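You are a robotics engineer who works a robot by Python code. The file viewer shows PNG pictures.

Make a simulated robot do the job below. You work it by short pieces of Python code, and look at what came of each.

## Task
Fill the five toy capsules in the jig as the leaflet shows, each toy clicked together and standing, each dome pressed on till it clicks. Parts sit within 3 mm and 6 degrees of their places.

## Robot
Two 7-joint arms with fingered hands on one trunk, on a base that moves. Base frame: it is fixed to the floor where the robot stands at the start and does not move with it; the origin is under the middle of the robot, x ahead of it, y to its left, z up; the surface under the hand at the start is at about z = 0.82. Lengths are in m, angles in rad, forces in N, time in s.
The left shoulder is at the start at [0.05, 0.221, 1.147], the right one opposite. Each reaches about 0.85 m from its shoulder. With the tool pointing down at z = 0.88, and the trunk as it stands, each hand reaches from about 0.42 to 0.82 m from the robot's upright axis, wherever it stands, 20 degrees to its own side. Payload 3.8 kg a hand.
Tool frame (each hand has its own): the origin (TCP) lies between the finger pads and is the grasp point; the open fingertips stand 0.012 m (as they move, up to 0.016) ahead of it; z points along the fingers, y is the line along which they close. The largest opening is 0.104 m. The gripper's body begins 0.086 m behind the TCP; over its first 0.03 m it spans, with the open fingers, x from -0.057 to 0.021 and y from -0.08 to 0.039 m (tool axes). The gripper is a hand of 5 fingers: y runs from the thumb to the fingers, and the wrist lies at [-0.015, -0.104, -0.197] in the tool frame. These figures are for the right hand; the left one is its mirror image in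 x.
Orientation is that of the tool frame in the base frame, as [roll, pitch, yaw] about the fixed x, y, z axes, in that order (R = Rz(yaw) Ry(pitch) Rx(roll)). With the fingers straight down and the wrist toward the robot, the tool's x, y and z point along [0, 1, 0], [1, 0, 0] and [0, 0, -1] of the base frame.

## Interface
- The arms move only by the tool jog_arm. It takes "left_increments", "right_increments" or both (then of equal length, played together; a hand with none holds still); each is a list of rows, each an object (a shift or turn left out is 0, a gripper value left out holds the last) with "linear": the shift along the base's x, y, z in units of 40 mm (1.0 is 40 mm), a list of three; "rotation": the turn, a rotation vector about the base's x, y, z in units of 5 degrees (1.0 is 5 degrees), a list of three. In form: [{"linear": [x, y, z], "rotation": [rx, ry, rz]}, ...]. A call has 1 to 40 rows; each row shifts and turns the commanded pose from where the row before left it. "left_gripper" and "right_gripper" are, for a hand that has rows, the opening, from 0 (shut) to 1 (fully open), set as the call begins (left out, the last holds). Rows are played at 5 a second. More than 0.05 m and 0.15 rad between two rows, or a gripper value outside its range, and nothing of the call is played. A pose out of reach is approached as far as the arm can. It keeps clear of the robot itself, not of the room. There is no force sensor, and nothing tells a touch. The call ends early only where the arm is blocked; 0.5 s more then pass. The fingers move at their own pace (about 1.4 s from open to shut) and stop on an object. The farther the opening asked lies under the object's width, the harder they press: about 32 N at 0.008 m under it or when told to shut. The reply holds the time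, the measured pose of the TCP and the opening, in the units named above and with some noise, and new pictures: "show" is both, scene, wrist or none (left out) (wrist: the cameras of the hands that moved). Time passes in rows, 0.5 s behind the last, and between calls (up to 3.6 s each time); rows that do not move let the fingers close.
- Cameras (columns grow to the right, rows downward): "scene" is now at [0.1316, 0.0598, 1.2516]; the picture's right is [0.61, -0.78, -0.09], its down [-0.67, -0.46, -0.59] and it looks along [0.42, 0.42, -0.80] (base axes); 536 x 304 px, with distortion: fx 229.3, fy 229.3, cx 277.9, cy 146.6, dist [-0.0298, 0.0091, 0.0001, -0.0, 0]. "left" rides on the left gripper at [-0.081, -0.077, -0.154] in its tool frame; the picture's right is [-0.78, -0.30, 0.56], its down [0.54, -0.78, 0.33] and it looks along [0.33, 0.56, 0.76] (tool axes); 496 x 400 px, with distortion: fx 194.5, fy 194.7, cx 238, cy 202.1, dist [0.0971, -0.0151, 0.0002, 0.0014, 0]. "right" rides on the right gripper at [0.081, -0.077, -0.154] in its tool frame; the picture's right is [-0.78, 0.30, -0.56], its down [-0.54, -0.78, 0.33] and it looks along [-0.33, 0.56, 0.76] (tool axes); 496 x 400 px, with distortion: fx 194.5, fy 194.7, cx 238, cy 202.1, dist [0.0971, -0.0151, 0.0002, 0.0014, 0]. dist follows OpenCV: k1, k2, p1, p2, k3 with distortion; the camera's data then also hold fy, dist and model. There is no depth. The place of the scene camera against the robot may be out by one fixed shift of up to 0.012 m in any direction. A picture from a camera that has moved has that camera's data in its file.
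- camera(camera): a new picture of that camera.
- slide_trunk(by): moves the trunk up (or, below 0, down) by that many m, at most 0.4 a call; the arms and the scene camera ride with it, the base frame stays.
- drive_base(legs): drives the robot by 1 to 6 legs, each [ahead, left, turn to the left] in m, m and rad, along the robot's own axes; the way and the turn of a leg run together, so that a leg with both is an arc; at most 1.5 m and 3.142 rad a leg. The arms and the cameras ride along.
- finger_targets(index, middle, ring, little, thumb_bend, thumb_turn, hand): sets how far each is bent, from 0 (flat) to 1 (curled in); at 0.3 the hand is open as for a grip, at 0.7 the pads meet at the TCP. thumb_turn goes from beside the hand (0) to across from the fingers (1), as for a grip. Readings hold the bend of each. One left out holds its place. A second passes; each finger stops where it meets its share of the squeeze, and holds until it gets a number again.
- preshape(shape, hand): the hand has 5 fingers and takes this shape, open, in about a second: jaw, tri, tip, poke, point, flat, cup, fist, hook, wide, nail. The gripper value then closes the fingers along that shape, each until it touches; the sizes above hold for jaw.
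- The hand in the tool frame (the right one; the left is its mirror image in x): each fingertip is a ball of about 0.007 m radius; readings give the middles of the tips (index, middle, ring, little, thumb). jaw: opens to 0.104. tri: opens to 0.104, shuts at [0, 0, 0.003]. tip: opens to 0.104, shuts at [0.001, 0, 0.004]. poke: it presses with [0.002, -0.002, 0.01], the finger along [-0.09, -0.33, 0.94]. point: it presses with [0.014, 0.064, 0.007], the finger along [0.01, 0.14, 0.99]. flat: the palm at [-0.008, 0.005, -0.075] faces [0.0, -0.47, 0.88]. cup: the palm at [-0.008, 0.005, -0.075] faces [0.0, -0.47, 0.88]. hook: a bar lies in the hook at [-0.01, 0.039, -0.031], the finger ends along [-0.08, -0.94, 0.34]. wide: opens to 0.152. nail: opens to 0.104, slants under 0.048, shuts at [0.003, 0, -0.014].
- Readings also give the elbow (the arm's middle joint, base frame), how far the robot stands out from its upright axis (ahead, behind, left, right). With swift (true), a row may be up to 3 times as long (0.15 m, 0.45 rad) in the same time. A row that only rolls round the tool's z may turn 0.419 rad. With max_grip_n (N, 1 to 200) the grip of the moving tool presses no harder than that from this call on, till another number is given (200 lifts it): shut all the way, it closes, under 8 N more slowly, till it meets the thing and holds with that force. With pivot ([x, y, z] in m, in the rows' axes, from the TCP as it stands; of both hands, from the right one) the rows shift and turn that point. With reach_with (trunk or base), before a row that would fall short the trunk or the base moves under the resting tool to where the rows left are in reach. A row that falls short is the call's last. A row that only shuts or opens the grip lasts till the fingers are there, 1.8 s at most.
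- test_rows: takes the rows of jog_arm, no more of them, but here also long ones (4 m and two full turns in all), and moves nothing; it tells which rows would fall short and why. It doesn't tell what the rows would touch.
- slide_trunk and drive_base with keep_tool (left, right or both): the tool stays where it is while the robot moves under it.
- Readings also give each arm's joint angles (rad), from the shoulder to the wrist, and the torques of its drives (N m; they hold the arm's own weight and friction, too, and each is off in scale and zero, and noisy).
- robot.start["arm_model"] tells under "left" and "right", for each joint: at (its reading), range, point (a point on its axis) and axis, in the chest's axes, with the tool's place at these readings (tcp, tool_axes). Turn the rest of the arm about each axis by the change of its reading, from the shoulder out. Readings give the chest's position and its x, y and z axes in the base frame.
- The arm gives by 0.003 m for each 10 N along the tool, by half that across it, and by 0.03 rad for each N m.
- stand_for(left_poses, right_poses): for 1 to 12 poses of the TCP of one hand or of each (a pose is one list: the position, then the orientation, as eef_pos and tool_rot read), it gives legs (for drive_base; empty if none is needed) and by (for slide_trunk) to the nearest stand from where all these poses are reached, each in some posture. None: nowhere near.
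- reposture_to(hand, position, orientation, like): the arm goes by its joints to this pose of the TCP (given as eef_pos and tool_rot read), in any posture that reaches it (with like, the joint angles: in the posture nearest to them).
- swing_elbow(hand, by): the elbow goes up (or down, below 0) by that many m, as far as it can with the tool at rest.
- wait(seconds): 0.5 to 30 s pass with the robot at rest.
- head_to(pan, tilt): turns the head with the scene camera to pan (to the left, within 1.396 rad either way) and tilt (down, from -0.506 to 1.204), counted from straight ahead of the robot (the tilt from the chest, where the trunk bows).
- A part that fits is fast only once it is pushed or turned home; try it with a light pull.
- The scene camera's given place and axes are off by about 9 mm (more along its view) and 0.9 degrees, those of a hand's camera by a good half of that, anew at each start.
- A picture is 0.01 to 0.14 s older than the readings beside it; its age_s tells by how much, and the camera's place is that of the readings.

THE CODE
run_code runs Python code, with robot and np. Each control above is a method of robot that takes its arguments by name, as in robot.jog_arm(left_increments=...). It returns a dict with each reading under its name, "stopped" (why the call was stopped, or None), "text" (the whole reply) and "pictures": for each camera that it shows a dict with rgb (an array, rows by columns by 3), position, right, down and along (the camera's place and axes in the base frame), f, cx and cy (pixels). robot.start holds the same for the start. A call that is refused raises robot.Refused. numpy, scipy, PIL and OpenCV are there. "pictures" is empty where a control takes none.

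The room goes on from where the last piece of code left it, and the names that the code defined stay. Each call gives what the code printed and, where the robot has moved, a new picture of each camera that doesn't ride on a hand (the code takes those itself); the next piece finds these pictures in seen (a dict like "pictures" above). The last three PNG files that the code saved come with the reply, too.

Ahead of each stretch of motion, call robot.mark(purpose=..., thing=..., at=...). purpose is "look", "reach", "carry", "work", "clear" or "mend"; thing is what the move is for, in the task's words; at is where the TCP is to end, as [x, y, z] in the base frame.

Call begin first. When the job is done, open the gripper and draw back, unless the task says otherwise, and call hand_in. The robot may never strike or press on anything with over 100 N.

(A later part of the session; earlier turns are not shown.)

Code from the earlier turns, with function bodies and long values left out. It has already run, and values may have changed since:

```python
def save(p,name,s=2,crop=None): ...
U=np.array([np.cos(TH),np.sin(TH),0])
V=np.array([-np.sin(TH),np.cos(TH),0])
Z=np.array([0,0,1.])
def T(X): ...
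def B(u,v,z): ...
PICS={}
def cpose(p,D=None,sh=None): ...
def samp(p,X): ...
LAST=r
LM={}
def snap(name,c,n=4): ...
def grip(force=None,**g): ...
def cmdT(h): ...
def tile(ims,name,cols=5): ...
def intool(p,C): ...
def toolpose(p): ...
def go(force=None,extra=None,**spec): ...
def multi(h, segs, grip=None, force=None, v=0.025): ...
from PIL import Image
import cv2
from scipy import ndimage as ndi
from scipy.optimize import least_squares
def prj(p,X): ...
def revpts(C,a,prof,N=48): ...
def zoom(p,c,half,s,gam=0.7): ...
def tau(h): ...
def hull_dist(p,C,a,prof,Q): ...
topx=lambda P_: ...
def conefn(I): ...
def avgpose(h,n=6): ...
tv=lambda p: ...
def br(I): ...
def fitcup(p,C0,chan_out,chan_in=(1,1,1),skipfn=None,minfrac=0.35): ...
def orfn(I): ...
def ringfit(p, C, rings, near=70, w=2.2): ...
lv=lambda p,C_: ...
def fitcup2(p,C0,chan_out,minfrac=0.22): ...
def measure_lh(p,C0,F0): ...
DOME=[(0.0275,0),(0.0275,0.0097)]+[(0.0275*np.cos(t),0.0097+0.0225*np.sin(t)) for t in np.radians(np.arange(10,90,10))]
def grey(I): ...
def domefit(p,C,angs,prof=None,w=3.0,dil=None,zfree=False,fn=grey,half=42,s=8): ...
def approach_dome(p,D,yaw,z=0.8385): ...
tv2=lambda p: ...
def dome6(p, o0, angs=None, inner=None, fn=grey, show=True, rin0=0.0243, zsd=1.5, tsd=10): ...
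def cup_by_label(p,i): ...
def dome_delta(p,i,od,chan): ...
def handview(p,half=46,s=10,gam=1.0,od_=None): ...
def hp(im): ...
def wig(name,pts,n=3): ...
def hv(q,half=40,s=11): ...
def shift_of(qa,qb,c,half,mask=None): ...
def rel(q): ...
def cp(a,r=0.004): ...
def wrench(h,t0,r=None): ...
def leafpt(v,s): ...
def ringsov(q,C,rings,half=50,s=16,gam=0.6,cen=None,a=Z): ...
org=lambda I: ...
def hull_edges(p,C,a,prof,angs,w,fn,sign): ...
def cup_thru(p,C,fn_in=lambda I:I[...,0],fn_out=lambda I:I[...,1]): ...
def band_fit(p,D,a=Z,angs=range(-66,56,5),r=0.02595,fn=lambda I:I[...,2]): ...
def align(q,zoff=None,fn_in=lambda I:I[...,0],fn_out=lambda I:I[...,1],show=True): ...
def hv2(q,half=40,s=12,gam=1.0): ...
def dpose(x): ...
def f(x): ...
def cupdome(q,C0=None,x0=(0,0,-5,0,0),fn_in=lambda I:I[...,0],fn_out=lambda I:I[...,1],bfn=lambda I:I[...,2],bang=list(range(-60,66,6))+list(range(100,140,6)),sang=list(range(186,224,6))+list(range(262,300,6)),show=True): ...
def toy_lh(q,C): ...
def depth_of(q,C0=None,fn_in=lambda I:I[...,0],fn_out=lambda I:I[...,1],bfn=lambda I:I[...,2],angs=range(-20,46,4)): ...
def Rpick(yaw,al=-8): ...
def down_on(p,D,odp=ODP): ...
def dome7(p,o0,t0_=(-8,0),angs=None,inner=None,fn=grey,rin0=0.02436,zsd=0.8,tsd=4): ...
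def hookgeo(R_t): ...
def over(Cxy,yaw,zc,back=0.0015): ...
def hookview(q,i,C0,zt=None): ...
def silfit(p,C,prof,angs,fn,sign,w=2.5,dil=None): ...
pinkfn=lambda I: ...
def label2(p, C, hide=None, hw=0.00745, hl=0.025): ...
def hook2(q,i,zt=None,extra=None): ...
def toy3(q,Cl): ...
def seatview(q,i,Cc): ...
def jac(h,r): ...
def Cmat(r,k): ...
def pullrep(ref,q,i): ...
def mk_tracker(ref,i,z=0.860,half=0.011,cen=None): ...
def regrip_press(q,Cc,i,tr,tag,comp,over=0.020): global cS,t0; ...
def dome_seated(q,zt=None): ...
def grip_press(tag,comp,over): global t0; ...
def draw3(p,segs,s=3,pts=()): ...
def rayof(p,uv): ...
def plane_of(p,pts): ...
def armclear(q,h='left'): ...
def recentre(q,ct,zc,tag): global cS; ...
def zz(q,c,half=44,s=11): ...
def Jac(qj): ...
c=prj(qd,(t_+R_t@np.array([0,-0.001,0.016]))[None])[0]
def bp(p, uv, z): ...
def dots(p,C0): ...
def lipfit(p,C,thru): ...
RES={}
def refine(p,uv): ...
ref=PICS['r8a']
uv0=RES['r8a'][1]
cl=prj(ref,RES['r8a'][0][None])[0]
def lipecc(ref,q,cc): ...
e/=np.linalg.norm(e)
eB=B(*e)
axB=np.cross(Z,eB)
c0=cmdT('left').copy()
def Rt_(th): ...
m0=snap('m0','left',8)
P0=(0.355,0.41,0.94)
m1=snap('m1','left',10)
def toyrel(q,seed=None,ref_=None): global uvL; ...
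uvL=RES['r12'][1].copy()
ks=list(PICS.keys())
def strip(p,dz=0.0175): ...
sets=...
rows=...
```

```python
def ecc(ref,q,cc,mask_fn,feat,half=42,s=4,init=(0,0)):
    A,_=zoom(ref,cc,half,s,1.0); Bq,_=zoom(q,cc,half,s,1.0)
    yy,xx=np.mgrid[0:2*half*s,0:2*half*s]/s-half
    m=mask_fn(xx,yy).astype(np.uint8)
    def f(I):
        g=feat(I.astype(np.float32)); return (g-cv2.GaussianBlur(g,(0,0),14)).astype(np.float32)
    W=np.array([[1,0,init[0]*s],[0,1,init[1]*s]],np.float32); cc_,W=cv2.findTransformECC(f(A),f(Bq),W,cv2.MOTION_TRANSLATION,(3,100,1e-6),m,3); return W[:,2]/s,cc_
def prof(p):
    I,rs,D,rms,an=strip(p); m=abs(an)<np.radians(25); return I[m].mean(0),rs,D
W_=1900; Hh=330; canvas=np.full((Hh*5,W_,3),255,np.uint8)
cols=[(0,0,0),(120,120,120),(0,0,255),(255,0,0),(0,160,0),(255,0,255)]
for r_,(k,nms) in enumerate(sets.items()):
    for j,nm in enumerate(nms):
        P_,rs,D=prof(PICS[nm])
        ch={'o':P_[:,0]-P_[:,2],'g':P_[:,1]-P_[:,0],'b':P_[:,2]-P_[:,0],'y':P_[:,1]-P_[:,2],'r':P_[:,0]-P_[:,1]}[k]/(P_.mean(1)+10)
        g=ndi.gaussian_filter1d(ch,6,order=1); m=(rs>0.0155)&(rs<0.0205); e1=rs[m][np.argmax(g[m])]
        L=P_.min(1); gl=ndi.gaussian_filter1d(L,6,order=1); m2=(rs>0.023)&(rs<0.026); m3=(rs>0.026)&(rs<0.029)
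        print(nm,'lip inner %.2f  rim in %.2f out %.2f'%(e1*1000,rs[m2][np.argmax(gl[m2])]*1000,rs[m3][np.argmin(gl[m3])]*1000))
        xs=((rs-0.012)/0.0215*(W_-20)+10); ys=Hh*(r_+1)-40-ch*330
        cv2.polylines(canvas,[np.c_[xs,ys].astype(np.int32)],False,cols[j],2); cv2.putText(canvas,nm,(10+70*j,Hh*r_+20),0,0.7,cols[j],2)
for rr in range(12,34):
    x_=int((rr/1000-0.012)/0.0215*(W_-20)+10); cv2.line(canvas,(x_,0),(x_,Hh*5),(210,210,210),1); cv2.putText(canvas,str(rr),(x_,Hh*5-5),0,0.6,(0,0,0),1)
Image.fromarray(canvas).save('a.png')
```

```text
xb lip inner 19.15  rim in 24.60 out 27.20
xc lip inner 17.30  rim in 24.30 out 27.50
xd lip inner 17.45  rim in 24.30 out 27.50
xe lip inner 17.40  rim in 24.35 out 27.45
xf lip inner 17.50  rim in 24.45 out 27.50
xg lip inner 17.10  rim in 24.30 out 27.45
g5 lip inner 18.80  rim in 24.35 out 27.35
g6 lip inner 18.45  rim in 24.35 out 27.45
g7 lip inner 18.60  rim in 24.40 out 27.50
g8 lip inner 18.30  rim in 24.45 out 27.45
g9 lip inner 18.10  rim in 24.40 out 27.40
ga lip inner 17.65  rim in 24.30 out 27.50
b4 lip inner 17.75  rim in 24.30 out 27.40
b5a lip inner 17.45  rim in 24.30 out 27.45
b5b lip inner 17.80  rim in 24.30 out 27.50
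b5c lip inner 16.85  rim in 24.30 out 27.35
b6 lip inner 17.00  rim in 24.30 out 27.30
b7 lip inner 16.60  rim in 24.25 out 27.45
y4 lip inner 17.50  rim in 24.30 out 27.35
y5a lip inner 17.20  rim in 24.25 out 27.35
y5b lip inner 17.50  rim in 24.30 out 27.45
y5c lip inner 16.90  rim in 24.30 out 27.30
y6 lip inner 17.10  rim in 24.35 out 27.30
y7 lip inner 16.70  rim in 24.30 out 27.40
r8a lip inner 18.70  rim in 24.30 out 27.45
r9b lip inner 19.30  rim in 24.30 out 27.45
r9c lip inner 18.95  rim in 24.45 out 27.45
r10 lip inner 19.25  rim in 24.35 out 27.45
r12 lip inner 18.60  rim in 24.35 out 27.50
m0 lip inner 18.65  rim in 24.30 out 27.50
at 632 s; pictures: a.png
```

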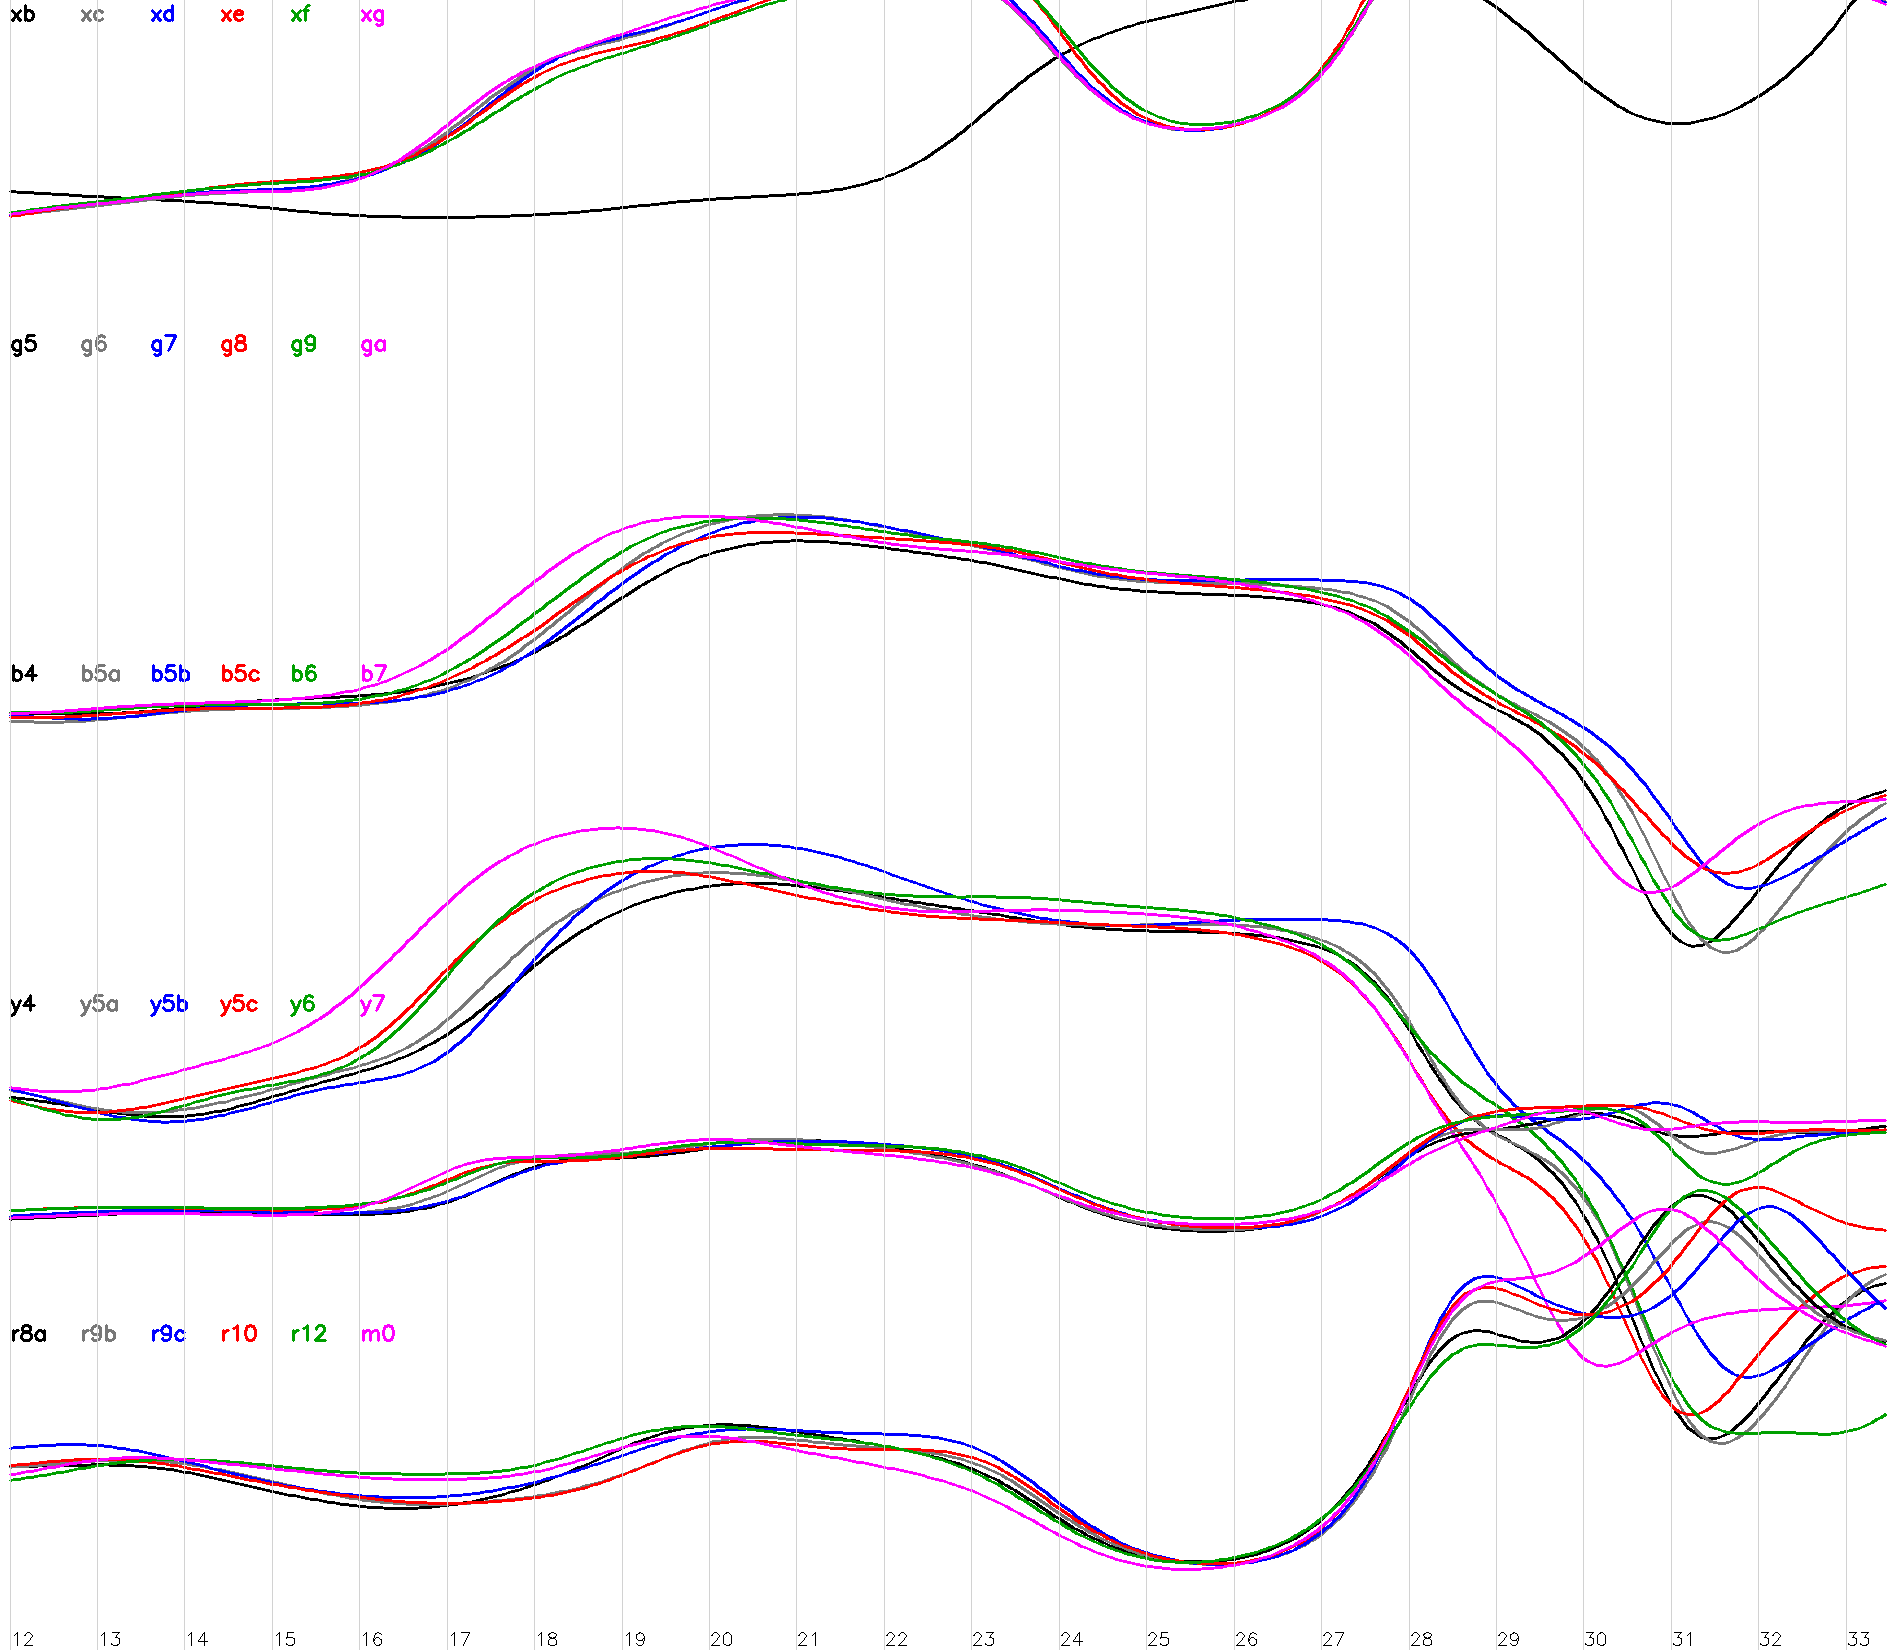

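```python
def lipedge(p,dz=0.0175,verbose=True):
    I,rs,D,rms,an=strip(p,dz); m=abs(an)<np.radians(25); P_=I[m].mean(0); out=[]
    for ch in (P_[:,0],P_[:,1],P_[:,2],P_[:,0]-P_[:,1],P_[:,0]-P_[:,2],P_[:,1]-P_[:,2]):
        g=ndi.gaussian_filter1d(ch,8,order=1); mm=(rs>0.0155)&(rs<0.0205); k=np.argmax(abs(g[mm])); out.append('%.2f(%+.0f)'%(rs[mm][k]*1000,g[mm][k]*20))
    if verbose: print(p['name'].ljust(5),' '.join(o.rjust(11) for o in out))
print('      R, G, B, R-G, R-B, G-B')
for nm in ['xc','xg','g6','ga','b5a','b7','y5a','y7','r8a','r12']: lipedge(PICS[nm])
for nm in ('m0','m1'):
    p_=PICS[nm]; t_,R_t=toolpose(p_); a_=-R_t[:,2]
    D,rms,Q=band_fit(p_,t_+R_t@np.array([0,-0.001,0.0175]),a=a_,angs=range(-20 if nm=='m1' else -56,46,4),fn=lambda I:I.mean(-1)*0.3+I.min(-1)); print(nm,(intool(p_,D)*1000).round(2),round(rms,2))
print(LAST['left_fingertips'])
```

```text
R, G, B, R-G, R-B, G-B
xc     18.55(+37)  15.85(-27)  15.90(-24)  18.40(+18)  18.50(+25)   18.65(+7)
xg     18.40(+34)  15.95(-26)  16.00(-24)  18.25(+17)  18.35(+24)   18.55(+7)
g6     16.95(-21)  16.50(-12)  16.60(-11)  18.30(-15)  17.85(-12)   18.80(+4)
ga     16.15(-19)  15.75(-11)  15.85(-11)  17.50(-15)  17.25(-11)   17.90(+4)
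b5a    16.15(-32)  16.15(-24)  16.10(-17)   16.25(-8)  16.45(-16)   16.85(-8)
b7     15.55(-25)  15.55(-17)  17.65(+15)   15.55(-8)  15.85(-16)  16.85(-10)
y5a    18.70(+24)  18.65(+19)  16.75(-18)   19.15(+5)  18.80(+13)   18.60(+8)
y7     18.05(+23)  18.00(+18)  16.25(-18)   18.75(+6)  18.25(+13)   17.95(+8)
r8a     18.70(-5)   18.60(-9)   18.60(-6)   18.40(+5)   20.50(-2)   18.55(-4)
r12     16.60(-5)   18.40(-7)   18.35(-4)   18.75(+3)   16.85(-2)   18.50(-3)
m0 [ 0.98 -3.   17.5 ] 0.31
m1 [ 1.63 -2.55 17.66] 0.49
[[-0.0088, 0.0266, 0.0034], [0.0092, 0.0265, 0.0038], [0.0247, -0.0045, -0.0667], [0.0378, -0.0059, -0.0698], [-0.0001, -0.0348, 0.0027]]
at 632 s; pictures: none, as the robot has not moved
```

```python
od=np.array([1.2,-2.8,17.5])/1000; ot=np.array([0.,0.])
Rn=Rt_(-12)
def lowcorner(t_,R_t,r=0.0244):
    a=-R_t[:,2]; w=-eB-a*(-eB@a); w/=np.linalg.norm(w); return t_+R_t@od+r*w
toy=B(0.3520,0.3550,0)
offc=lowcorner(np.zeros(3),Rn)
tg=T(toy-0.0125*eB+Z*0.868-offc)-np.array([-0.0005,0.002,0]); print(tg,T(offc))
# clearance of index/middle tips to the yellow dome at the lowest, farthest pose
tips=np.array(LAST['left_fingertips']); tend=B(*tg)+eB*0.008-Z*0.0105
Ys=revpts(B(0.3497,0.2775,0.850),Z,DOME,72)
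print('tip clearance mm',[round((np.linalg.norm(Ys-(tend+Rn@x),axis=1).min()-0.007)*1000,1) for x in tips],'thumb low z',(tend+Rn@tips[4])[2]-0.007)
Dd=revpts(tend+Rn@od,-Rn[:,2],DOME,72); print('dome-dome',np.linalg.norm(Ys[:,None]-Dd[None],axis=2).min())
robot.mark(purpose='mend',thing='mushroom: push it back to the middle of the red cup',at=[float(x) for x in B(*tg)-Z*0.0095+eB*0.006])
go(left=dict(wps=[(tg[0],tg[1]+0.006,0.910),tuple(tg)],R=Rn,v=0.018,blend=0.015,rs=(0,0.8)))
q=snap('m2','left',10)
t_,R_t=toolpose(q); print(T(lowcorner(t_,R_t)))
L=label2(q,LM['l0']); print(T(L[0]),L[1:])
cc=prj(q,B(0.350,0.352,0.857)[None])[0]
tile([zz(q,cc,44,12)],'a.png',1); print(cc)
```

```text
[0.3467 0.3444 0.8907] [ 0.011   0.0199 -0.0227]
tip clearance mm [np.float64(22.6), np.float64(9.3), np.float64(76.7), np.float64(79.3), np.float64(54.3)] thumb low z 0.8634541380170978
dome-dome 0.00527993384205874
left T [0.3469 0.348  0.8906] yaw -126.0 tilt [ -4.92 -10.57] w 0.0438 q [-0.215, 0.496, 0.099, 2.267, 0.499, -1.093, 0.0] t 634.1 ('err', array([ 0.2,  3.5, -0.1]))
[0.358  0.3679 0.868 ]
[0.3093 0.3525 0.8375] ([13, 15, 7, 6], 0.13)
[263.4762 254.8219]
at 634 s; pictures: scene, a.png
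```

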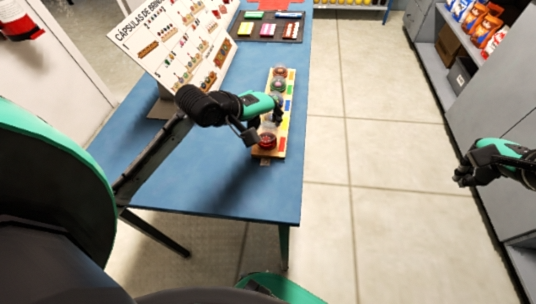

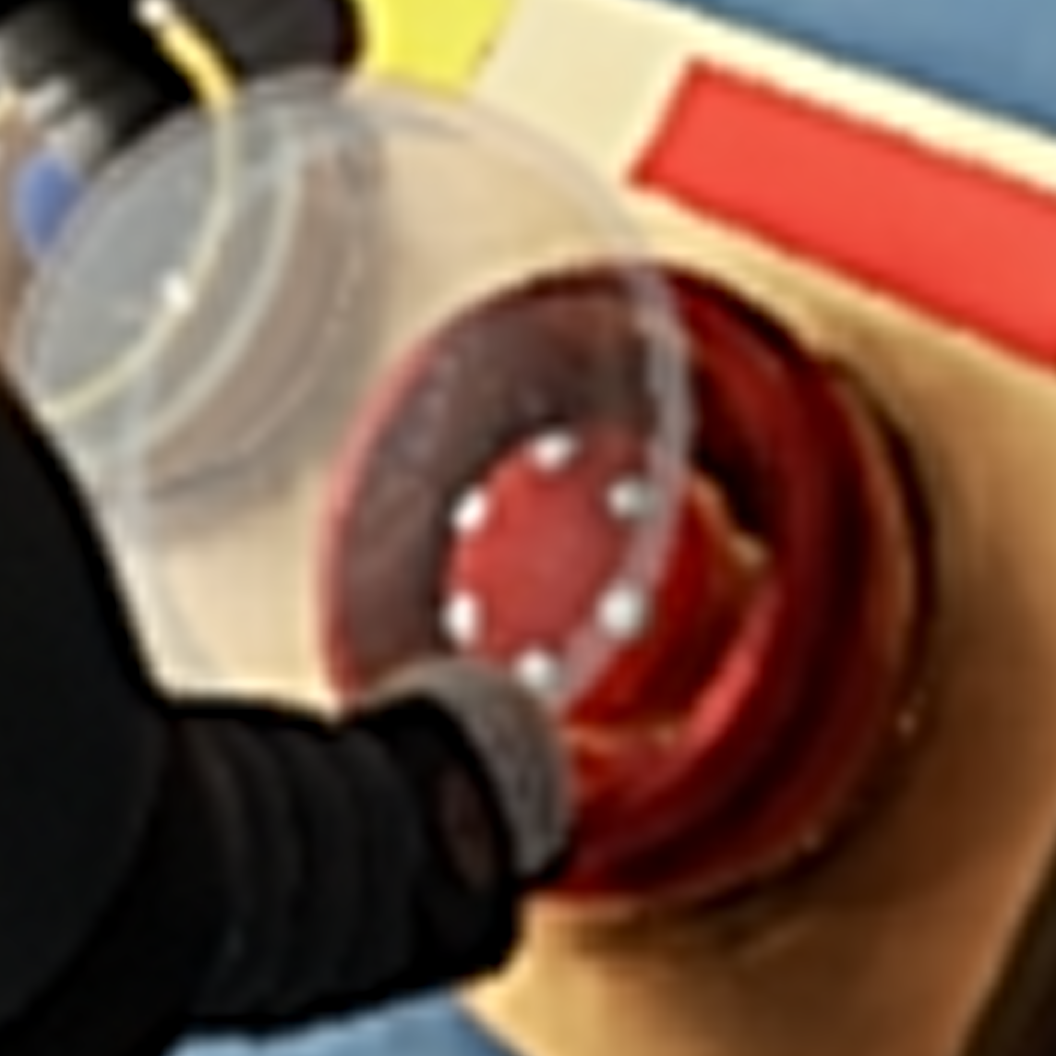

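```python
uvm=refine(q,refine(q,np.array([(552,450),(470,513),(460,618),(537,670),(622,612),(628,497)])/12-44+cc))
def lip2(p,C):
    C=C.copy(); red=lambda I:(I[...,0]-0.5*(I[...,1]+I[...,2]))/(I.mean(-1)+25)
    for w in (2.5,1.8,1.4):
        Q1=hull_edges(p,C,Z,[(0.0212,0)],list(range(5,62,5))+list(range(165,215,5)),w,lambda I:I[...,0],1)
        Q2=hull_edges(p,C,Z,[(0.0243,0)],list(range(160,250,5)),w,lambda I:I[...,1],1)
        f=lambda x:np.r_[hull_dist(p,C+B(x[0],x[1],0)/1000,Z,[(0.0212,0)],Q1),hull_dist(p,C+B(x[0],x[1],0)/1000,Z,[(0.0243,0)],Q2)]
        s_=least_squares(f,[0.,0],loss='soft_l1',f_scale=0.3,jac='3-point'); C=C+B(s_.x[0],s_.x[1],0)/1000
    return C,s_.fun.std(),np.r_[Q1,Q2]
def nudgeview(q,uv,C0):
    t_,R_t=toolpose(q); C,rms,Q=lip2(q,C0); P_=np.array([bp(q,x,0.859) for x in uv]); m=P_.mean(0); lc=lowcorner(t_,R_t); Lb=label2(q,LM['l0'])[0]
    print(q['name'],'cup',T(C)[:2],round(rms,2),'cup-label',(T(C-Lb)[:2]*1000).round(1),'toy-cup',(T(m-C)[:2]*1000).round(2),'toy-label',(T(m-Lb)[:2]*1000).round(2),'ring r',(np.linalg.norm(P_-m,axis=1).mean()*1000).round(2))
    d=(lc-m)*1000; print('   low corner from toy: back %.1f side %.1f z %.4f'%(-d@eB,d@axB,lc[2]))
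    c_=prj(q,C[None])[0]; qq=dict(q); g=q['rgb'].astype(np.float32); qq['rgb']=g+1.0*(g-cv2.GaussianBlur(g,(0,0),1.3))
    im=ringsov(qq,C,[(21.2,0),(24.3,0)],half=40,s=12,gam=0.7,cen=c_)
    for x in (uv-c_+40)*12: cv2.circle(im,tuple(np.round(x).astype(int).tolist()),3,(0,255,0),-1)
    for r_ in (0.0244,0.0275):
        for x in (prj(q,revpts(t_+R_t@od,-R_t[:,2],[(r_,0)],60))-c_+40)*12: cv2.circle(im,tuple(np.round(x).astype(int).tolist()),1,(255,255,0),-1)
    return C,m,lc,im
C,m,lc,im=nudgeview(q,uvm,B(0.349,0.353,0.857)); tile([im],'a.png',1)
```

```text
m2 cup [0.3502 0.3533] 0.51 cup-label [40.9  0.8] toy-cup [1.06 3.03] toy-label [41.98  3.83] ring r 8.97
   low corner from toy: back 13.4 side 1.3 z 0.8680
at 634 s; pictures: a.png
```

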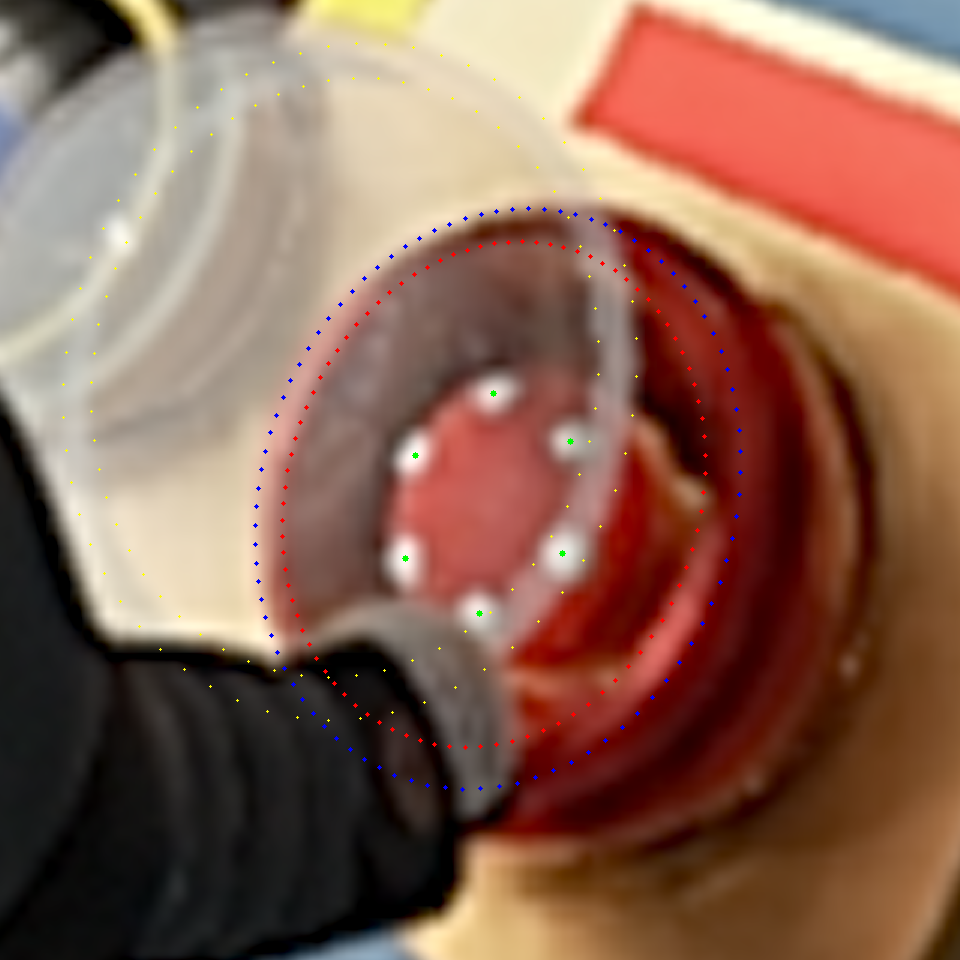

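```python
c_=cmdT('left'); sd=T(-axB*0.0008)
multi('left',[([(c_[0]+sd[0],c_[1]+sd[1],c_[2]-0.0090)],None,4)])
def nextuv(qprev,uvprev,qn,shift=np.zeros(3)):
    P_=np.array([bp(qprev,x,0.859) for x in uvprev]); dL=label2(qn,LM['l0'])[0]-label2(qprev,LM['l0'])[0]
    return refine(qn,refine(qn,prj(qn,P_+dL+shift))),dL
qp=q; q=snap('m3','left',10)
uvm,dL=nextuv(qp,uvm,q)
C,m,lc,im=nudgeview(q,uvm,C+dL); tile([im],'a.png',1)
```

```text
left T [0.3462 0.3472 0.8811] yaw -126.0 tilt [ -4.82 -10.57] w 0.0438 q [-0.227, 0.489, 0.091, 2.251, 0.489, -1.066, -0.005] t 635.2 ('err', array([ 0.2,  2.4, -0.6]))
m3 cup [0.3498 0.3535] 0.45 cup-label [40.3  1. ] toy-cup [1.15 3.19] toy-label [41.44  4.15] ring r 8.86
   low corner from toy: back 12.2 side 1.4 z 0.8585
at 635 s; pictures: scene, a.png
```

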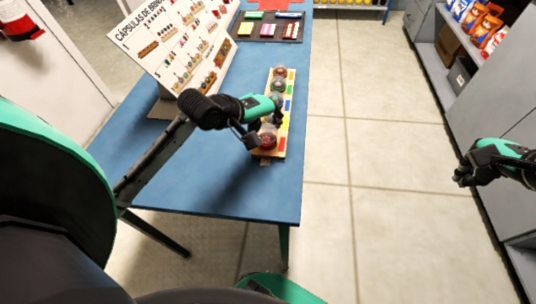

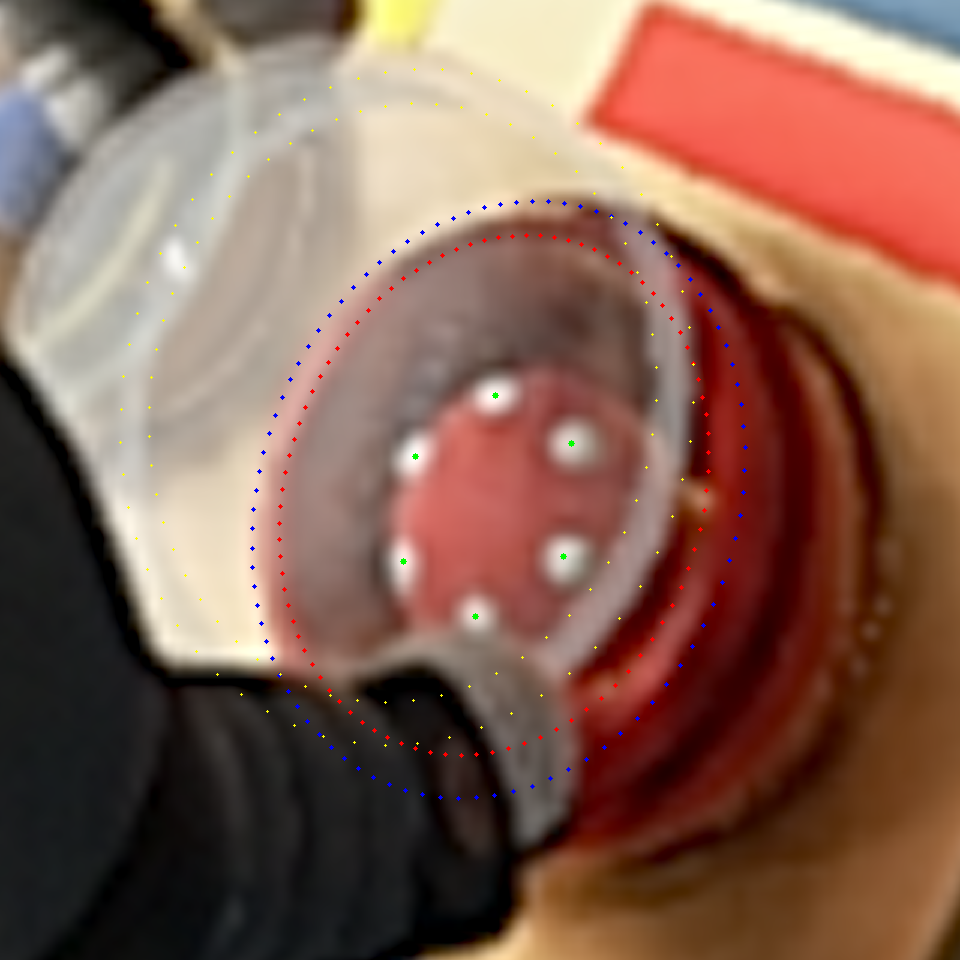

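```python
c_=cmdT('left'); d_=e*0.0049
multi('left',[([(c_[0]+d_[0],c_[1]+d_[1],c_[2])],None,5)])
qp=q; q=snap('m4','left',10)
uvm,dL=nextuv(qp,uvm,q,eB*0.0015)
C,m,lc,im=nudgeview(q,uvm,C+dL); tile([im],'a.png',1)
```

```text
left T [0.343  0.3429 0.8807] yaw -126.1 tilt [ -4.9  -10.54] w 0.0438 q [-0.206, 0.489, 0.08, 2.236, 0.487, -1.07, -0.005] t 636.4 ('err', array([-0.9,  2.6, -1.1]))
m4 cup [0.3494 0.3527] 0.5 cup-label [41.   0.9] toy-cup [0.87 2.58] toy-label [41.86  3.43] ring r 9.01
   low corner from toy: back 8.5 side 0.2 z 0.8581
at 636 s; pictures: scene, a.png
```

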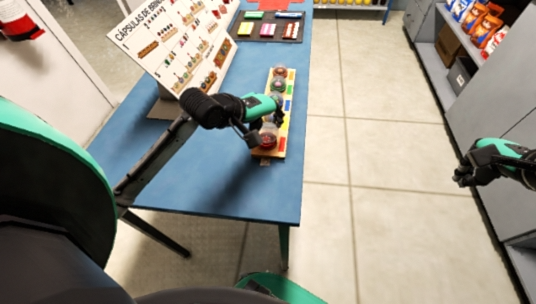

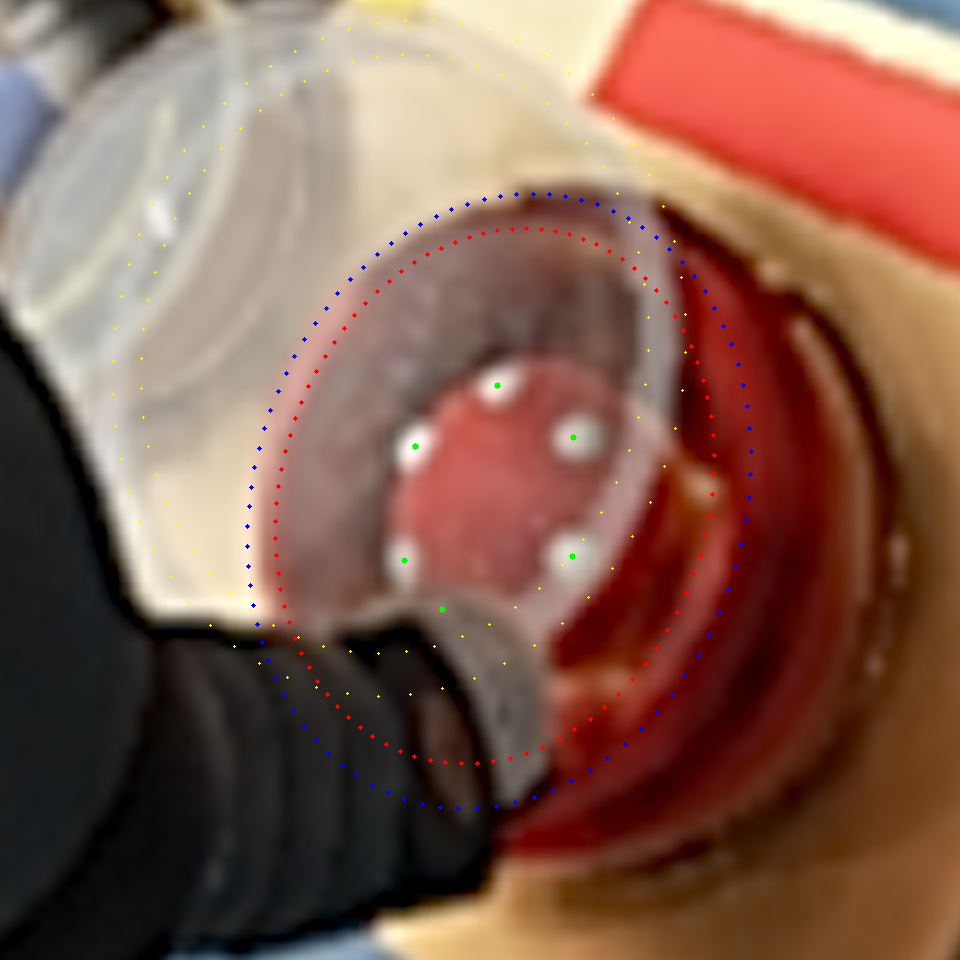

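```python
uv3,_=nextuv(PICS['m2'],refine(PICS['m2'],refine(PICS['m2'],np.array([(552,450),(470,513),(460,618),(537,670),(622,612),(628,497)])/12-44+cc)),PICS['m3'])
P3=np.array([bp(PICS['m3'],x,0.859) for x in uv3]); REL=P3-P3.mean(0)
def toyat(q,m_guess,use=(0,1,5)):
    uv=refine(q,refine(q,prj(q,m_guess+REL))); P_=np.array([bp(q,x,0.859) for x in uv]); ms=(P_-REL)[list(use)]
    return ms.mean(0),uv,(T(ms-ms.mean(0))[:,:2]*1000).round(1).tolist()
def nudge2(q,mg,C0,use=(0,1,5)):
    t_,R_t=toolpose(q); C,rms,Q=lip2(q,C0); m,uv,sp=toyat(q,mg,use); lc=lowcorner(t_,R_t); Lb=label2(q,LM['l0'])[0]; d=(lc-m)*1000
    print(q['name'],'cup-label',(T(C-Lb)[:2]*1000).round(1),'toy-cup',(T(m-C)[:2]*1000).round(2),'toy-label',(T(m-Lb)[:2]*1000).round(2),sp,'| corner back %.1f side %.1f z %.4f'%(-d@eB,d@axB,lc[2]))
    c_=prj(q,C[None])[0]; qq=dict(q); g=q['rgb'].astype(np.float32); qq['rgb']=g+1.0*(g-cv2.GaussianBlur(g,(0,0),1.3))
    im=ringsov(qq,C,[(21.2,0),(24.3,0)],half=40,s=12,gam=0.7,cen=c_)
    for x in (uv[list(use)]-c_+40)*12: cv2.circle(im,tuple(np.round(x).astype(int).tolist()),3,(0,255,0),-1)
    return C,m,lc,im
C,m,lc,im=nudge2(q,m,C)
```

```text
m4 cup-label [41.7  1. ] toy-cup [-0.11  2.79] toy-label [41.57  3.8 ] [[-0.1, 0.0], [-0.1, -0.0], [0.1, -0.0]] | corner back 8.3 side 0.6 z 0.8581
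at 636 s; pictures: none, as the robot has not moved
```

```python
c_=cmdT('left'); d_=e*0.0023
multi('left',[([(c_[0]+d_[0],c_[1]+d_[1],c_[2])],None,3)])
qp=q; q=snap('m5','left',10); dL=label2(q,LM['l0'])[0]-label2(qp,LM['l0'])[0]
C,m,lc,im=nudge2(q,m+dL+eB*0.0012,C+dL); tile([im],'a.png',1)
```

```text
left T [0.3432 0.3413 0.8796] yaw -126.1 tilt [ -4.87 -10.51] w 0.0438 q [-0.195, 0.49, 0.075, 2.229, 0.487, -1.07, -0.005] t 637.2 ('err', array([ 0.2,  3.1, -2.1]))
m5 cup-label [41.   1.1] toy-cup [0.15 2.47] toy-label [41.12  3.53] [[-0.0, -0.0], [0.1, 0.0], [-0.1, -0.0]] | corner back 5.9 side 1.4 z 0.8570
at 637 s; pictures: scene, a.png
```

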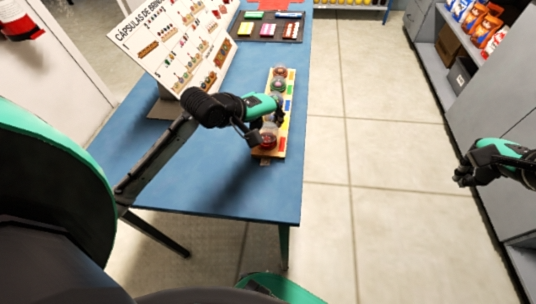

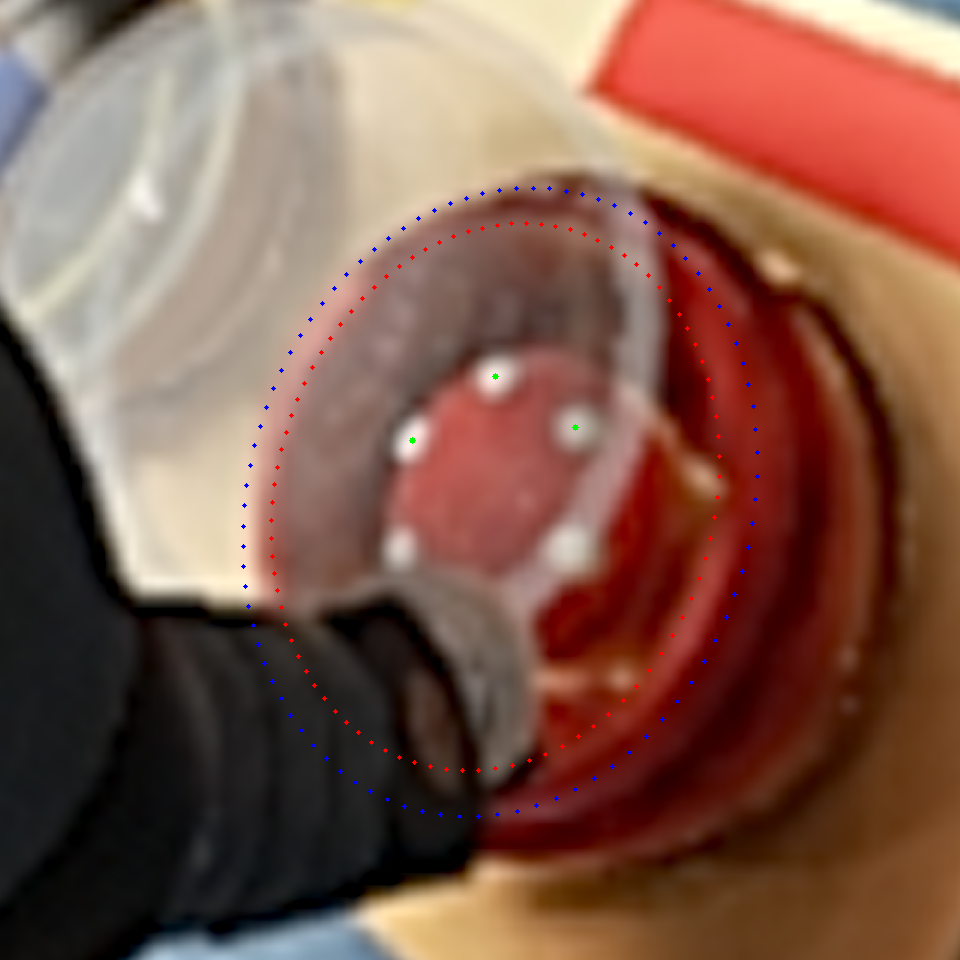

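```python
def rectp(p,z=0.8375,ur=(0.290,0.405),vr=(0.30,0.395),res=0.00025):
    us,vs=np.meshgrid(np.arange(*ur,res),np.arange(*vr,res),indexing='xy'); I,ok=samp(p,us[...,None]*U+vs[...,None]*V+Z*z); return I.astype(np.float32),us,vs
ims=[]
for nm in ('r8a','m0','m2','m3','m4','m5'):
    I,us,vs=rectp(PICS[nm]); im=np.clip(I,0,255).astype(np.uint8).copy(); cv2.putText(im,nm,(4,16),0,0.6,(255,255,255),2); ims.append(im)
tile(ims,'a.png',3)
for nm in ('m2','m3','m4','m5'):
    p_=PICS[nm]; t_,R_t=toolpose(p_)
    D,rms,Q=band_fit(p_,t_+R_t@od,a=-R_t[:,2],angs=list(range(-20,44,4)),fn=lambda I:I.min(-1)); print(nm,(intool(p_,D)*1000).round(2),round(rms,2),t_[2])
```

```text
m2 [ 1.35 -2.86 17.49] 0.17 0.8906250254396719
m3 [ 1.45 -2.99 17.47] 0.16 0.8811183505361568
m4 [ 2.16 -2.98 17.5 ] 0.12 0.8806618007213334
m5 [ 2.29 -3.03 17.5 ] 0.19 0.8795908982328159
at 637 s; pictures: a.png
```

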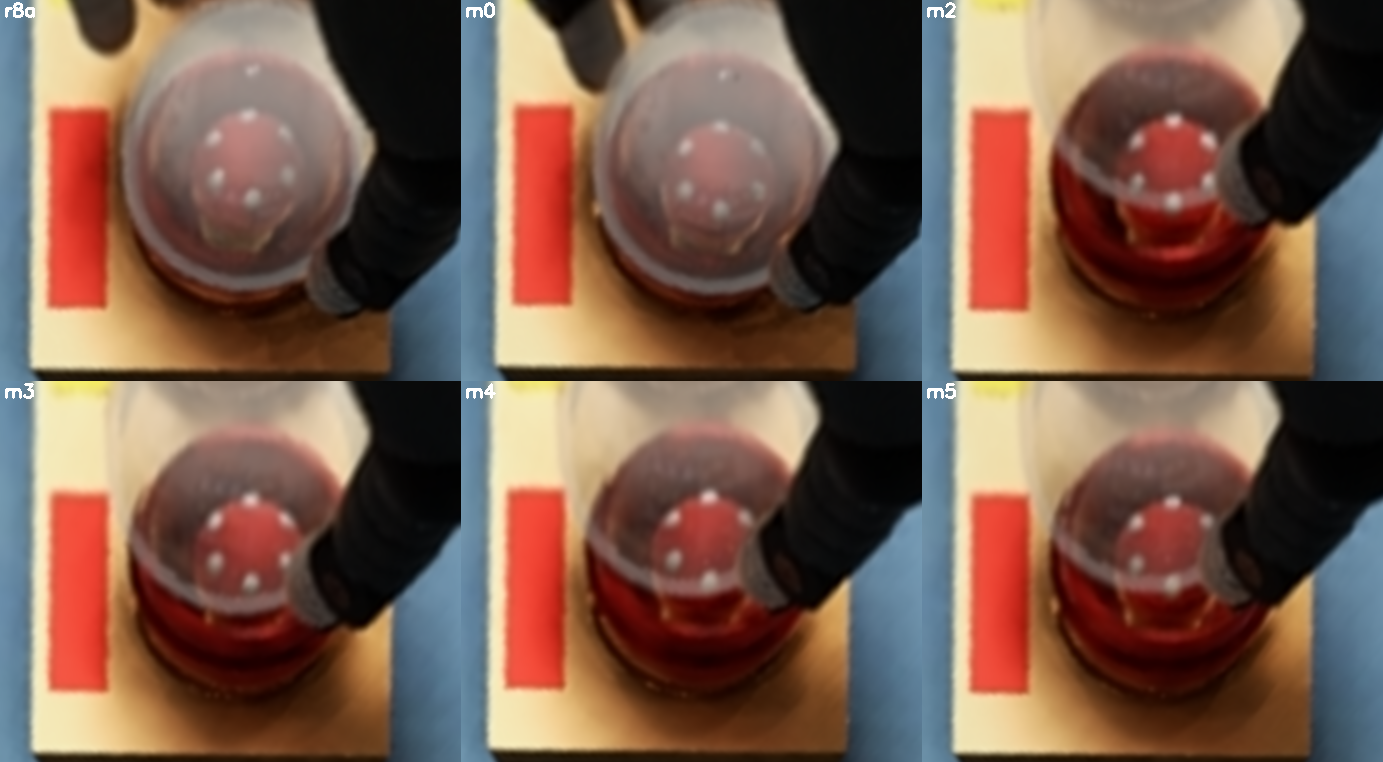

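```python
def jigw(p,vr=(0.376,0.388)):
    us=np.arange(0.290,0.400,0.00005); W=[]
    for v_ in np.arange(*vr,0.001):
        I,ok=samp(p,us[:,None]*U+v_*V+Z*0.8375); g=ndi.gaussian_filter1d(I[:,0]-I[:,2]*0.5,10,order=1)
        a=us[us<0.305][np.argmax(g[us<0.305])]; b=us[us>0.38][np.argmin(g[us>0.38])]; W.append((a,b))
    W=np.array(W); return np.median(W[:,1]-W[:,0])*1000, np.std(W[:,1]-W[:,0])*1000
def lablen(p):
    C=label2(p,LM['l0'])[0]; vs=np.arange(-0.03,0.03,0.00005); W=[]
    for du in np.arange(-0.005,0.002,0.001):
        I,ok=samp(p,C+du*U+vs[:,None]*V); g=ndi.gaussian_filter1d(I[:,1],10,order=1); W.append(vs[vs>0.02][np.argmax(g[vs>0.02])]-vs[vs<-0.02][np.argmin(g[vs<-0.02])])
    return np.mean(W)*1000
for nm in ('r4','r5','r6','r7','r8a','r9b','r12','m0','m2','m3','m4','m5'):
    p_=PICS[nm]; w_,s_=jigw(p_,(0.383,0.390)); print(nm,'z %.4f'%toolpose(p_)[0][2],'width %.2f sd %.2f'%(w_,s_),'label %.2f'%lablen(p_),'cam h %.3f'%(cpose(p_)[0][2]-0.8375))
t_,R_t=toolpose(q); cc2=prj(q,(t_+R_t@od)[None])[0]
tile([zz(PICS[nm],cc2,38,12) for nm in ('m3','m5')],'a.png',2)
```

```text
r4 z 0.8785 width 89.65 sd 0.06 label 49.68 cam h 0.196
r5 z 0.8763 width 90.35 sd 0.10 label 49.99 cam h 0.194
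r6 z 0.8740 width 89.27 sd 0.10 label 49.41 cam h 0.191
r7 z 0.8737 width 89.27 sd 0.09 label 49.33 cam h 0.191
r8a z 0.8697 width 90.07 sd 0.10 label 49.93 cam h 0.187
r9b z 0.8695 width 90.05 sd 0.08 label 49.93 cam h 0.187
r12 z 0.8691 width 90.25 sd 0.15 label 50.03 cam h 0.186
m0 z 0.8692 width 90.25 sd 0.08 label 50.06 cam h 0.186
m2 z 0.8906 width 90.47 sd 0.09 label 50.21 cam h 0.186
m3 z 0.8811 width 89.60 sd 0.04 label 49.70 cam h 0.177
m4 z 0.8807 width 90.05 sd 0.17 label 50.01 cam h 0.176
m5 z 0.8796 width 89.42 sd 0.09 label 49.84 cam h 0.175
at 637 s; pictures: a.png
```

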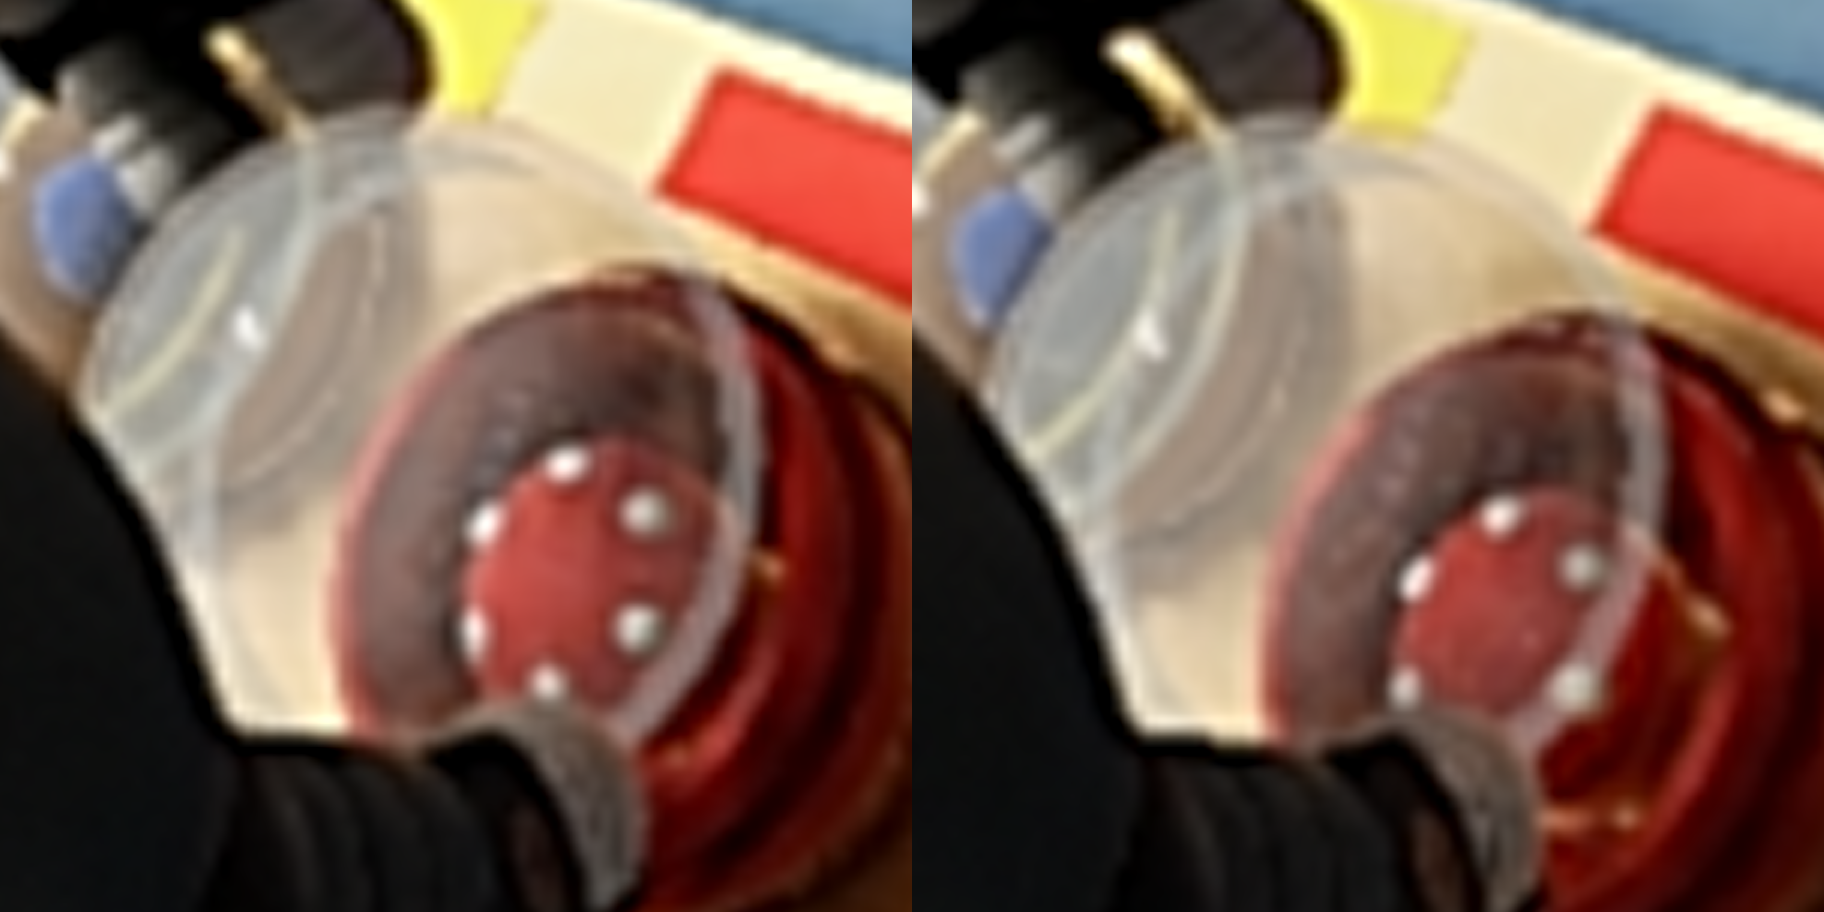

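```python
t0=tau('left'); c_=cmdT('left'); d_=e*0.0018
multi('left',[([(c_[0]+d_[0],c_[1]+d_[1],c_[2]-0.0004)],None,3)])
qp=q; q=snap('m6','left',10); dL=label2(q,LM['l0'])[0]-label2(qp,LM['l0'])[0]
C,m,lc,im=nudge2(q,m+dL+eB*0.0012,C+dL); print(wrench('left',t0)[0], jigw(q,(0.383,0.390)))
tile([zz(PICS[nm],cc2+[6,6],38,12) for nm in ('m5','m6')],'a.png',2)
```

```text
left T [0.341  0.3384 0.881 ] yaw -126.1 tilt [ -4.82 -10.52] w 0.0438 q [-0.188, 0.489, 0.072, 2.224, 0.485, -1.072, -0.003] t 637.9 ('err', array([-1.2,  1.8, -0.3]))
m6 cup-label [41.1  0.8] toy-cup [-1.51  0.54] toy-label [39.59  1.32] [[0.1, -0.0], [-0.1, 0.1], [0.0, -0.1]] | corner back 6.9 side 1.1 z 0.8585
[ 0.3 -0.1  0.2] (np.float64(90.07499999999008), np.float64(0.07905694150420077))
at 638 s; pictures: scene, a.png
```

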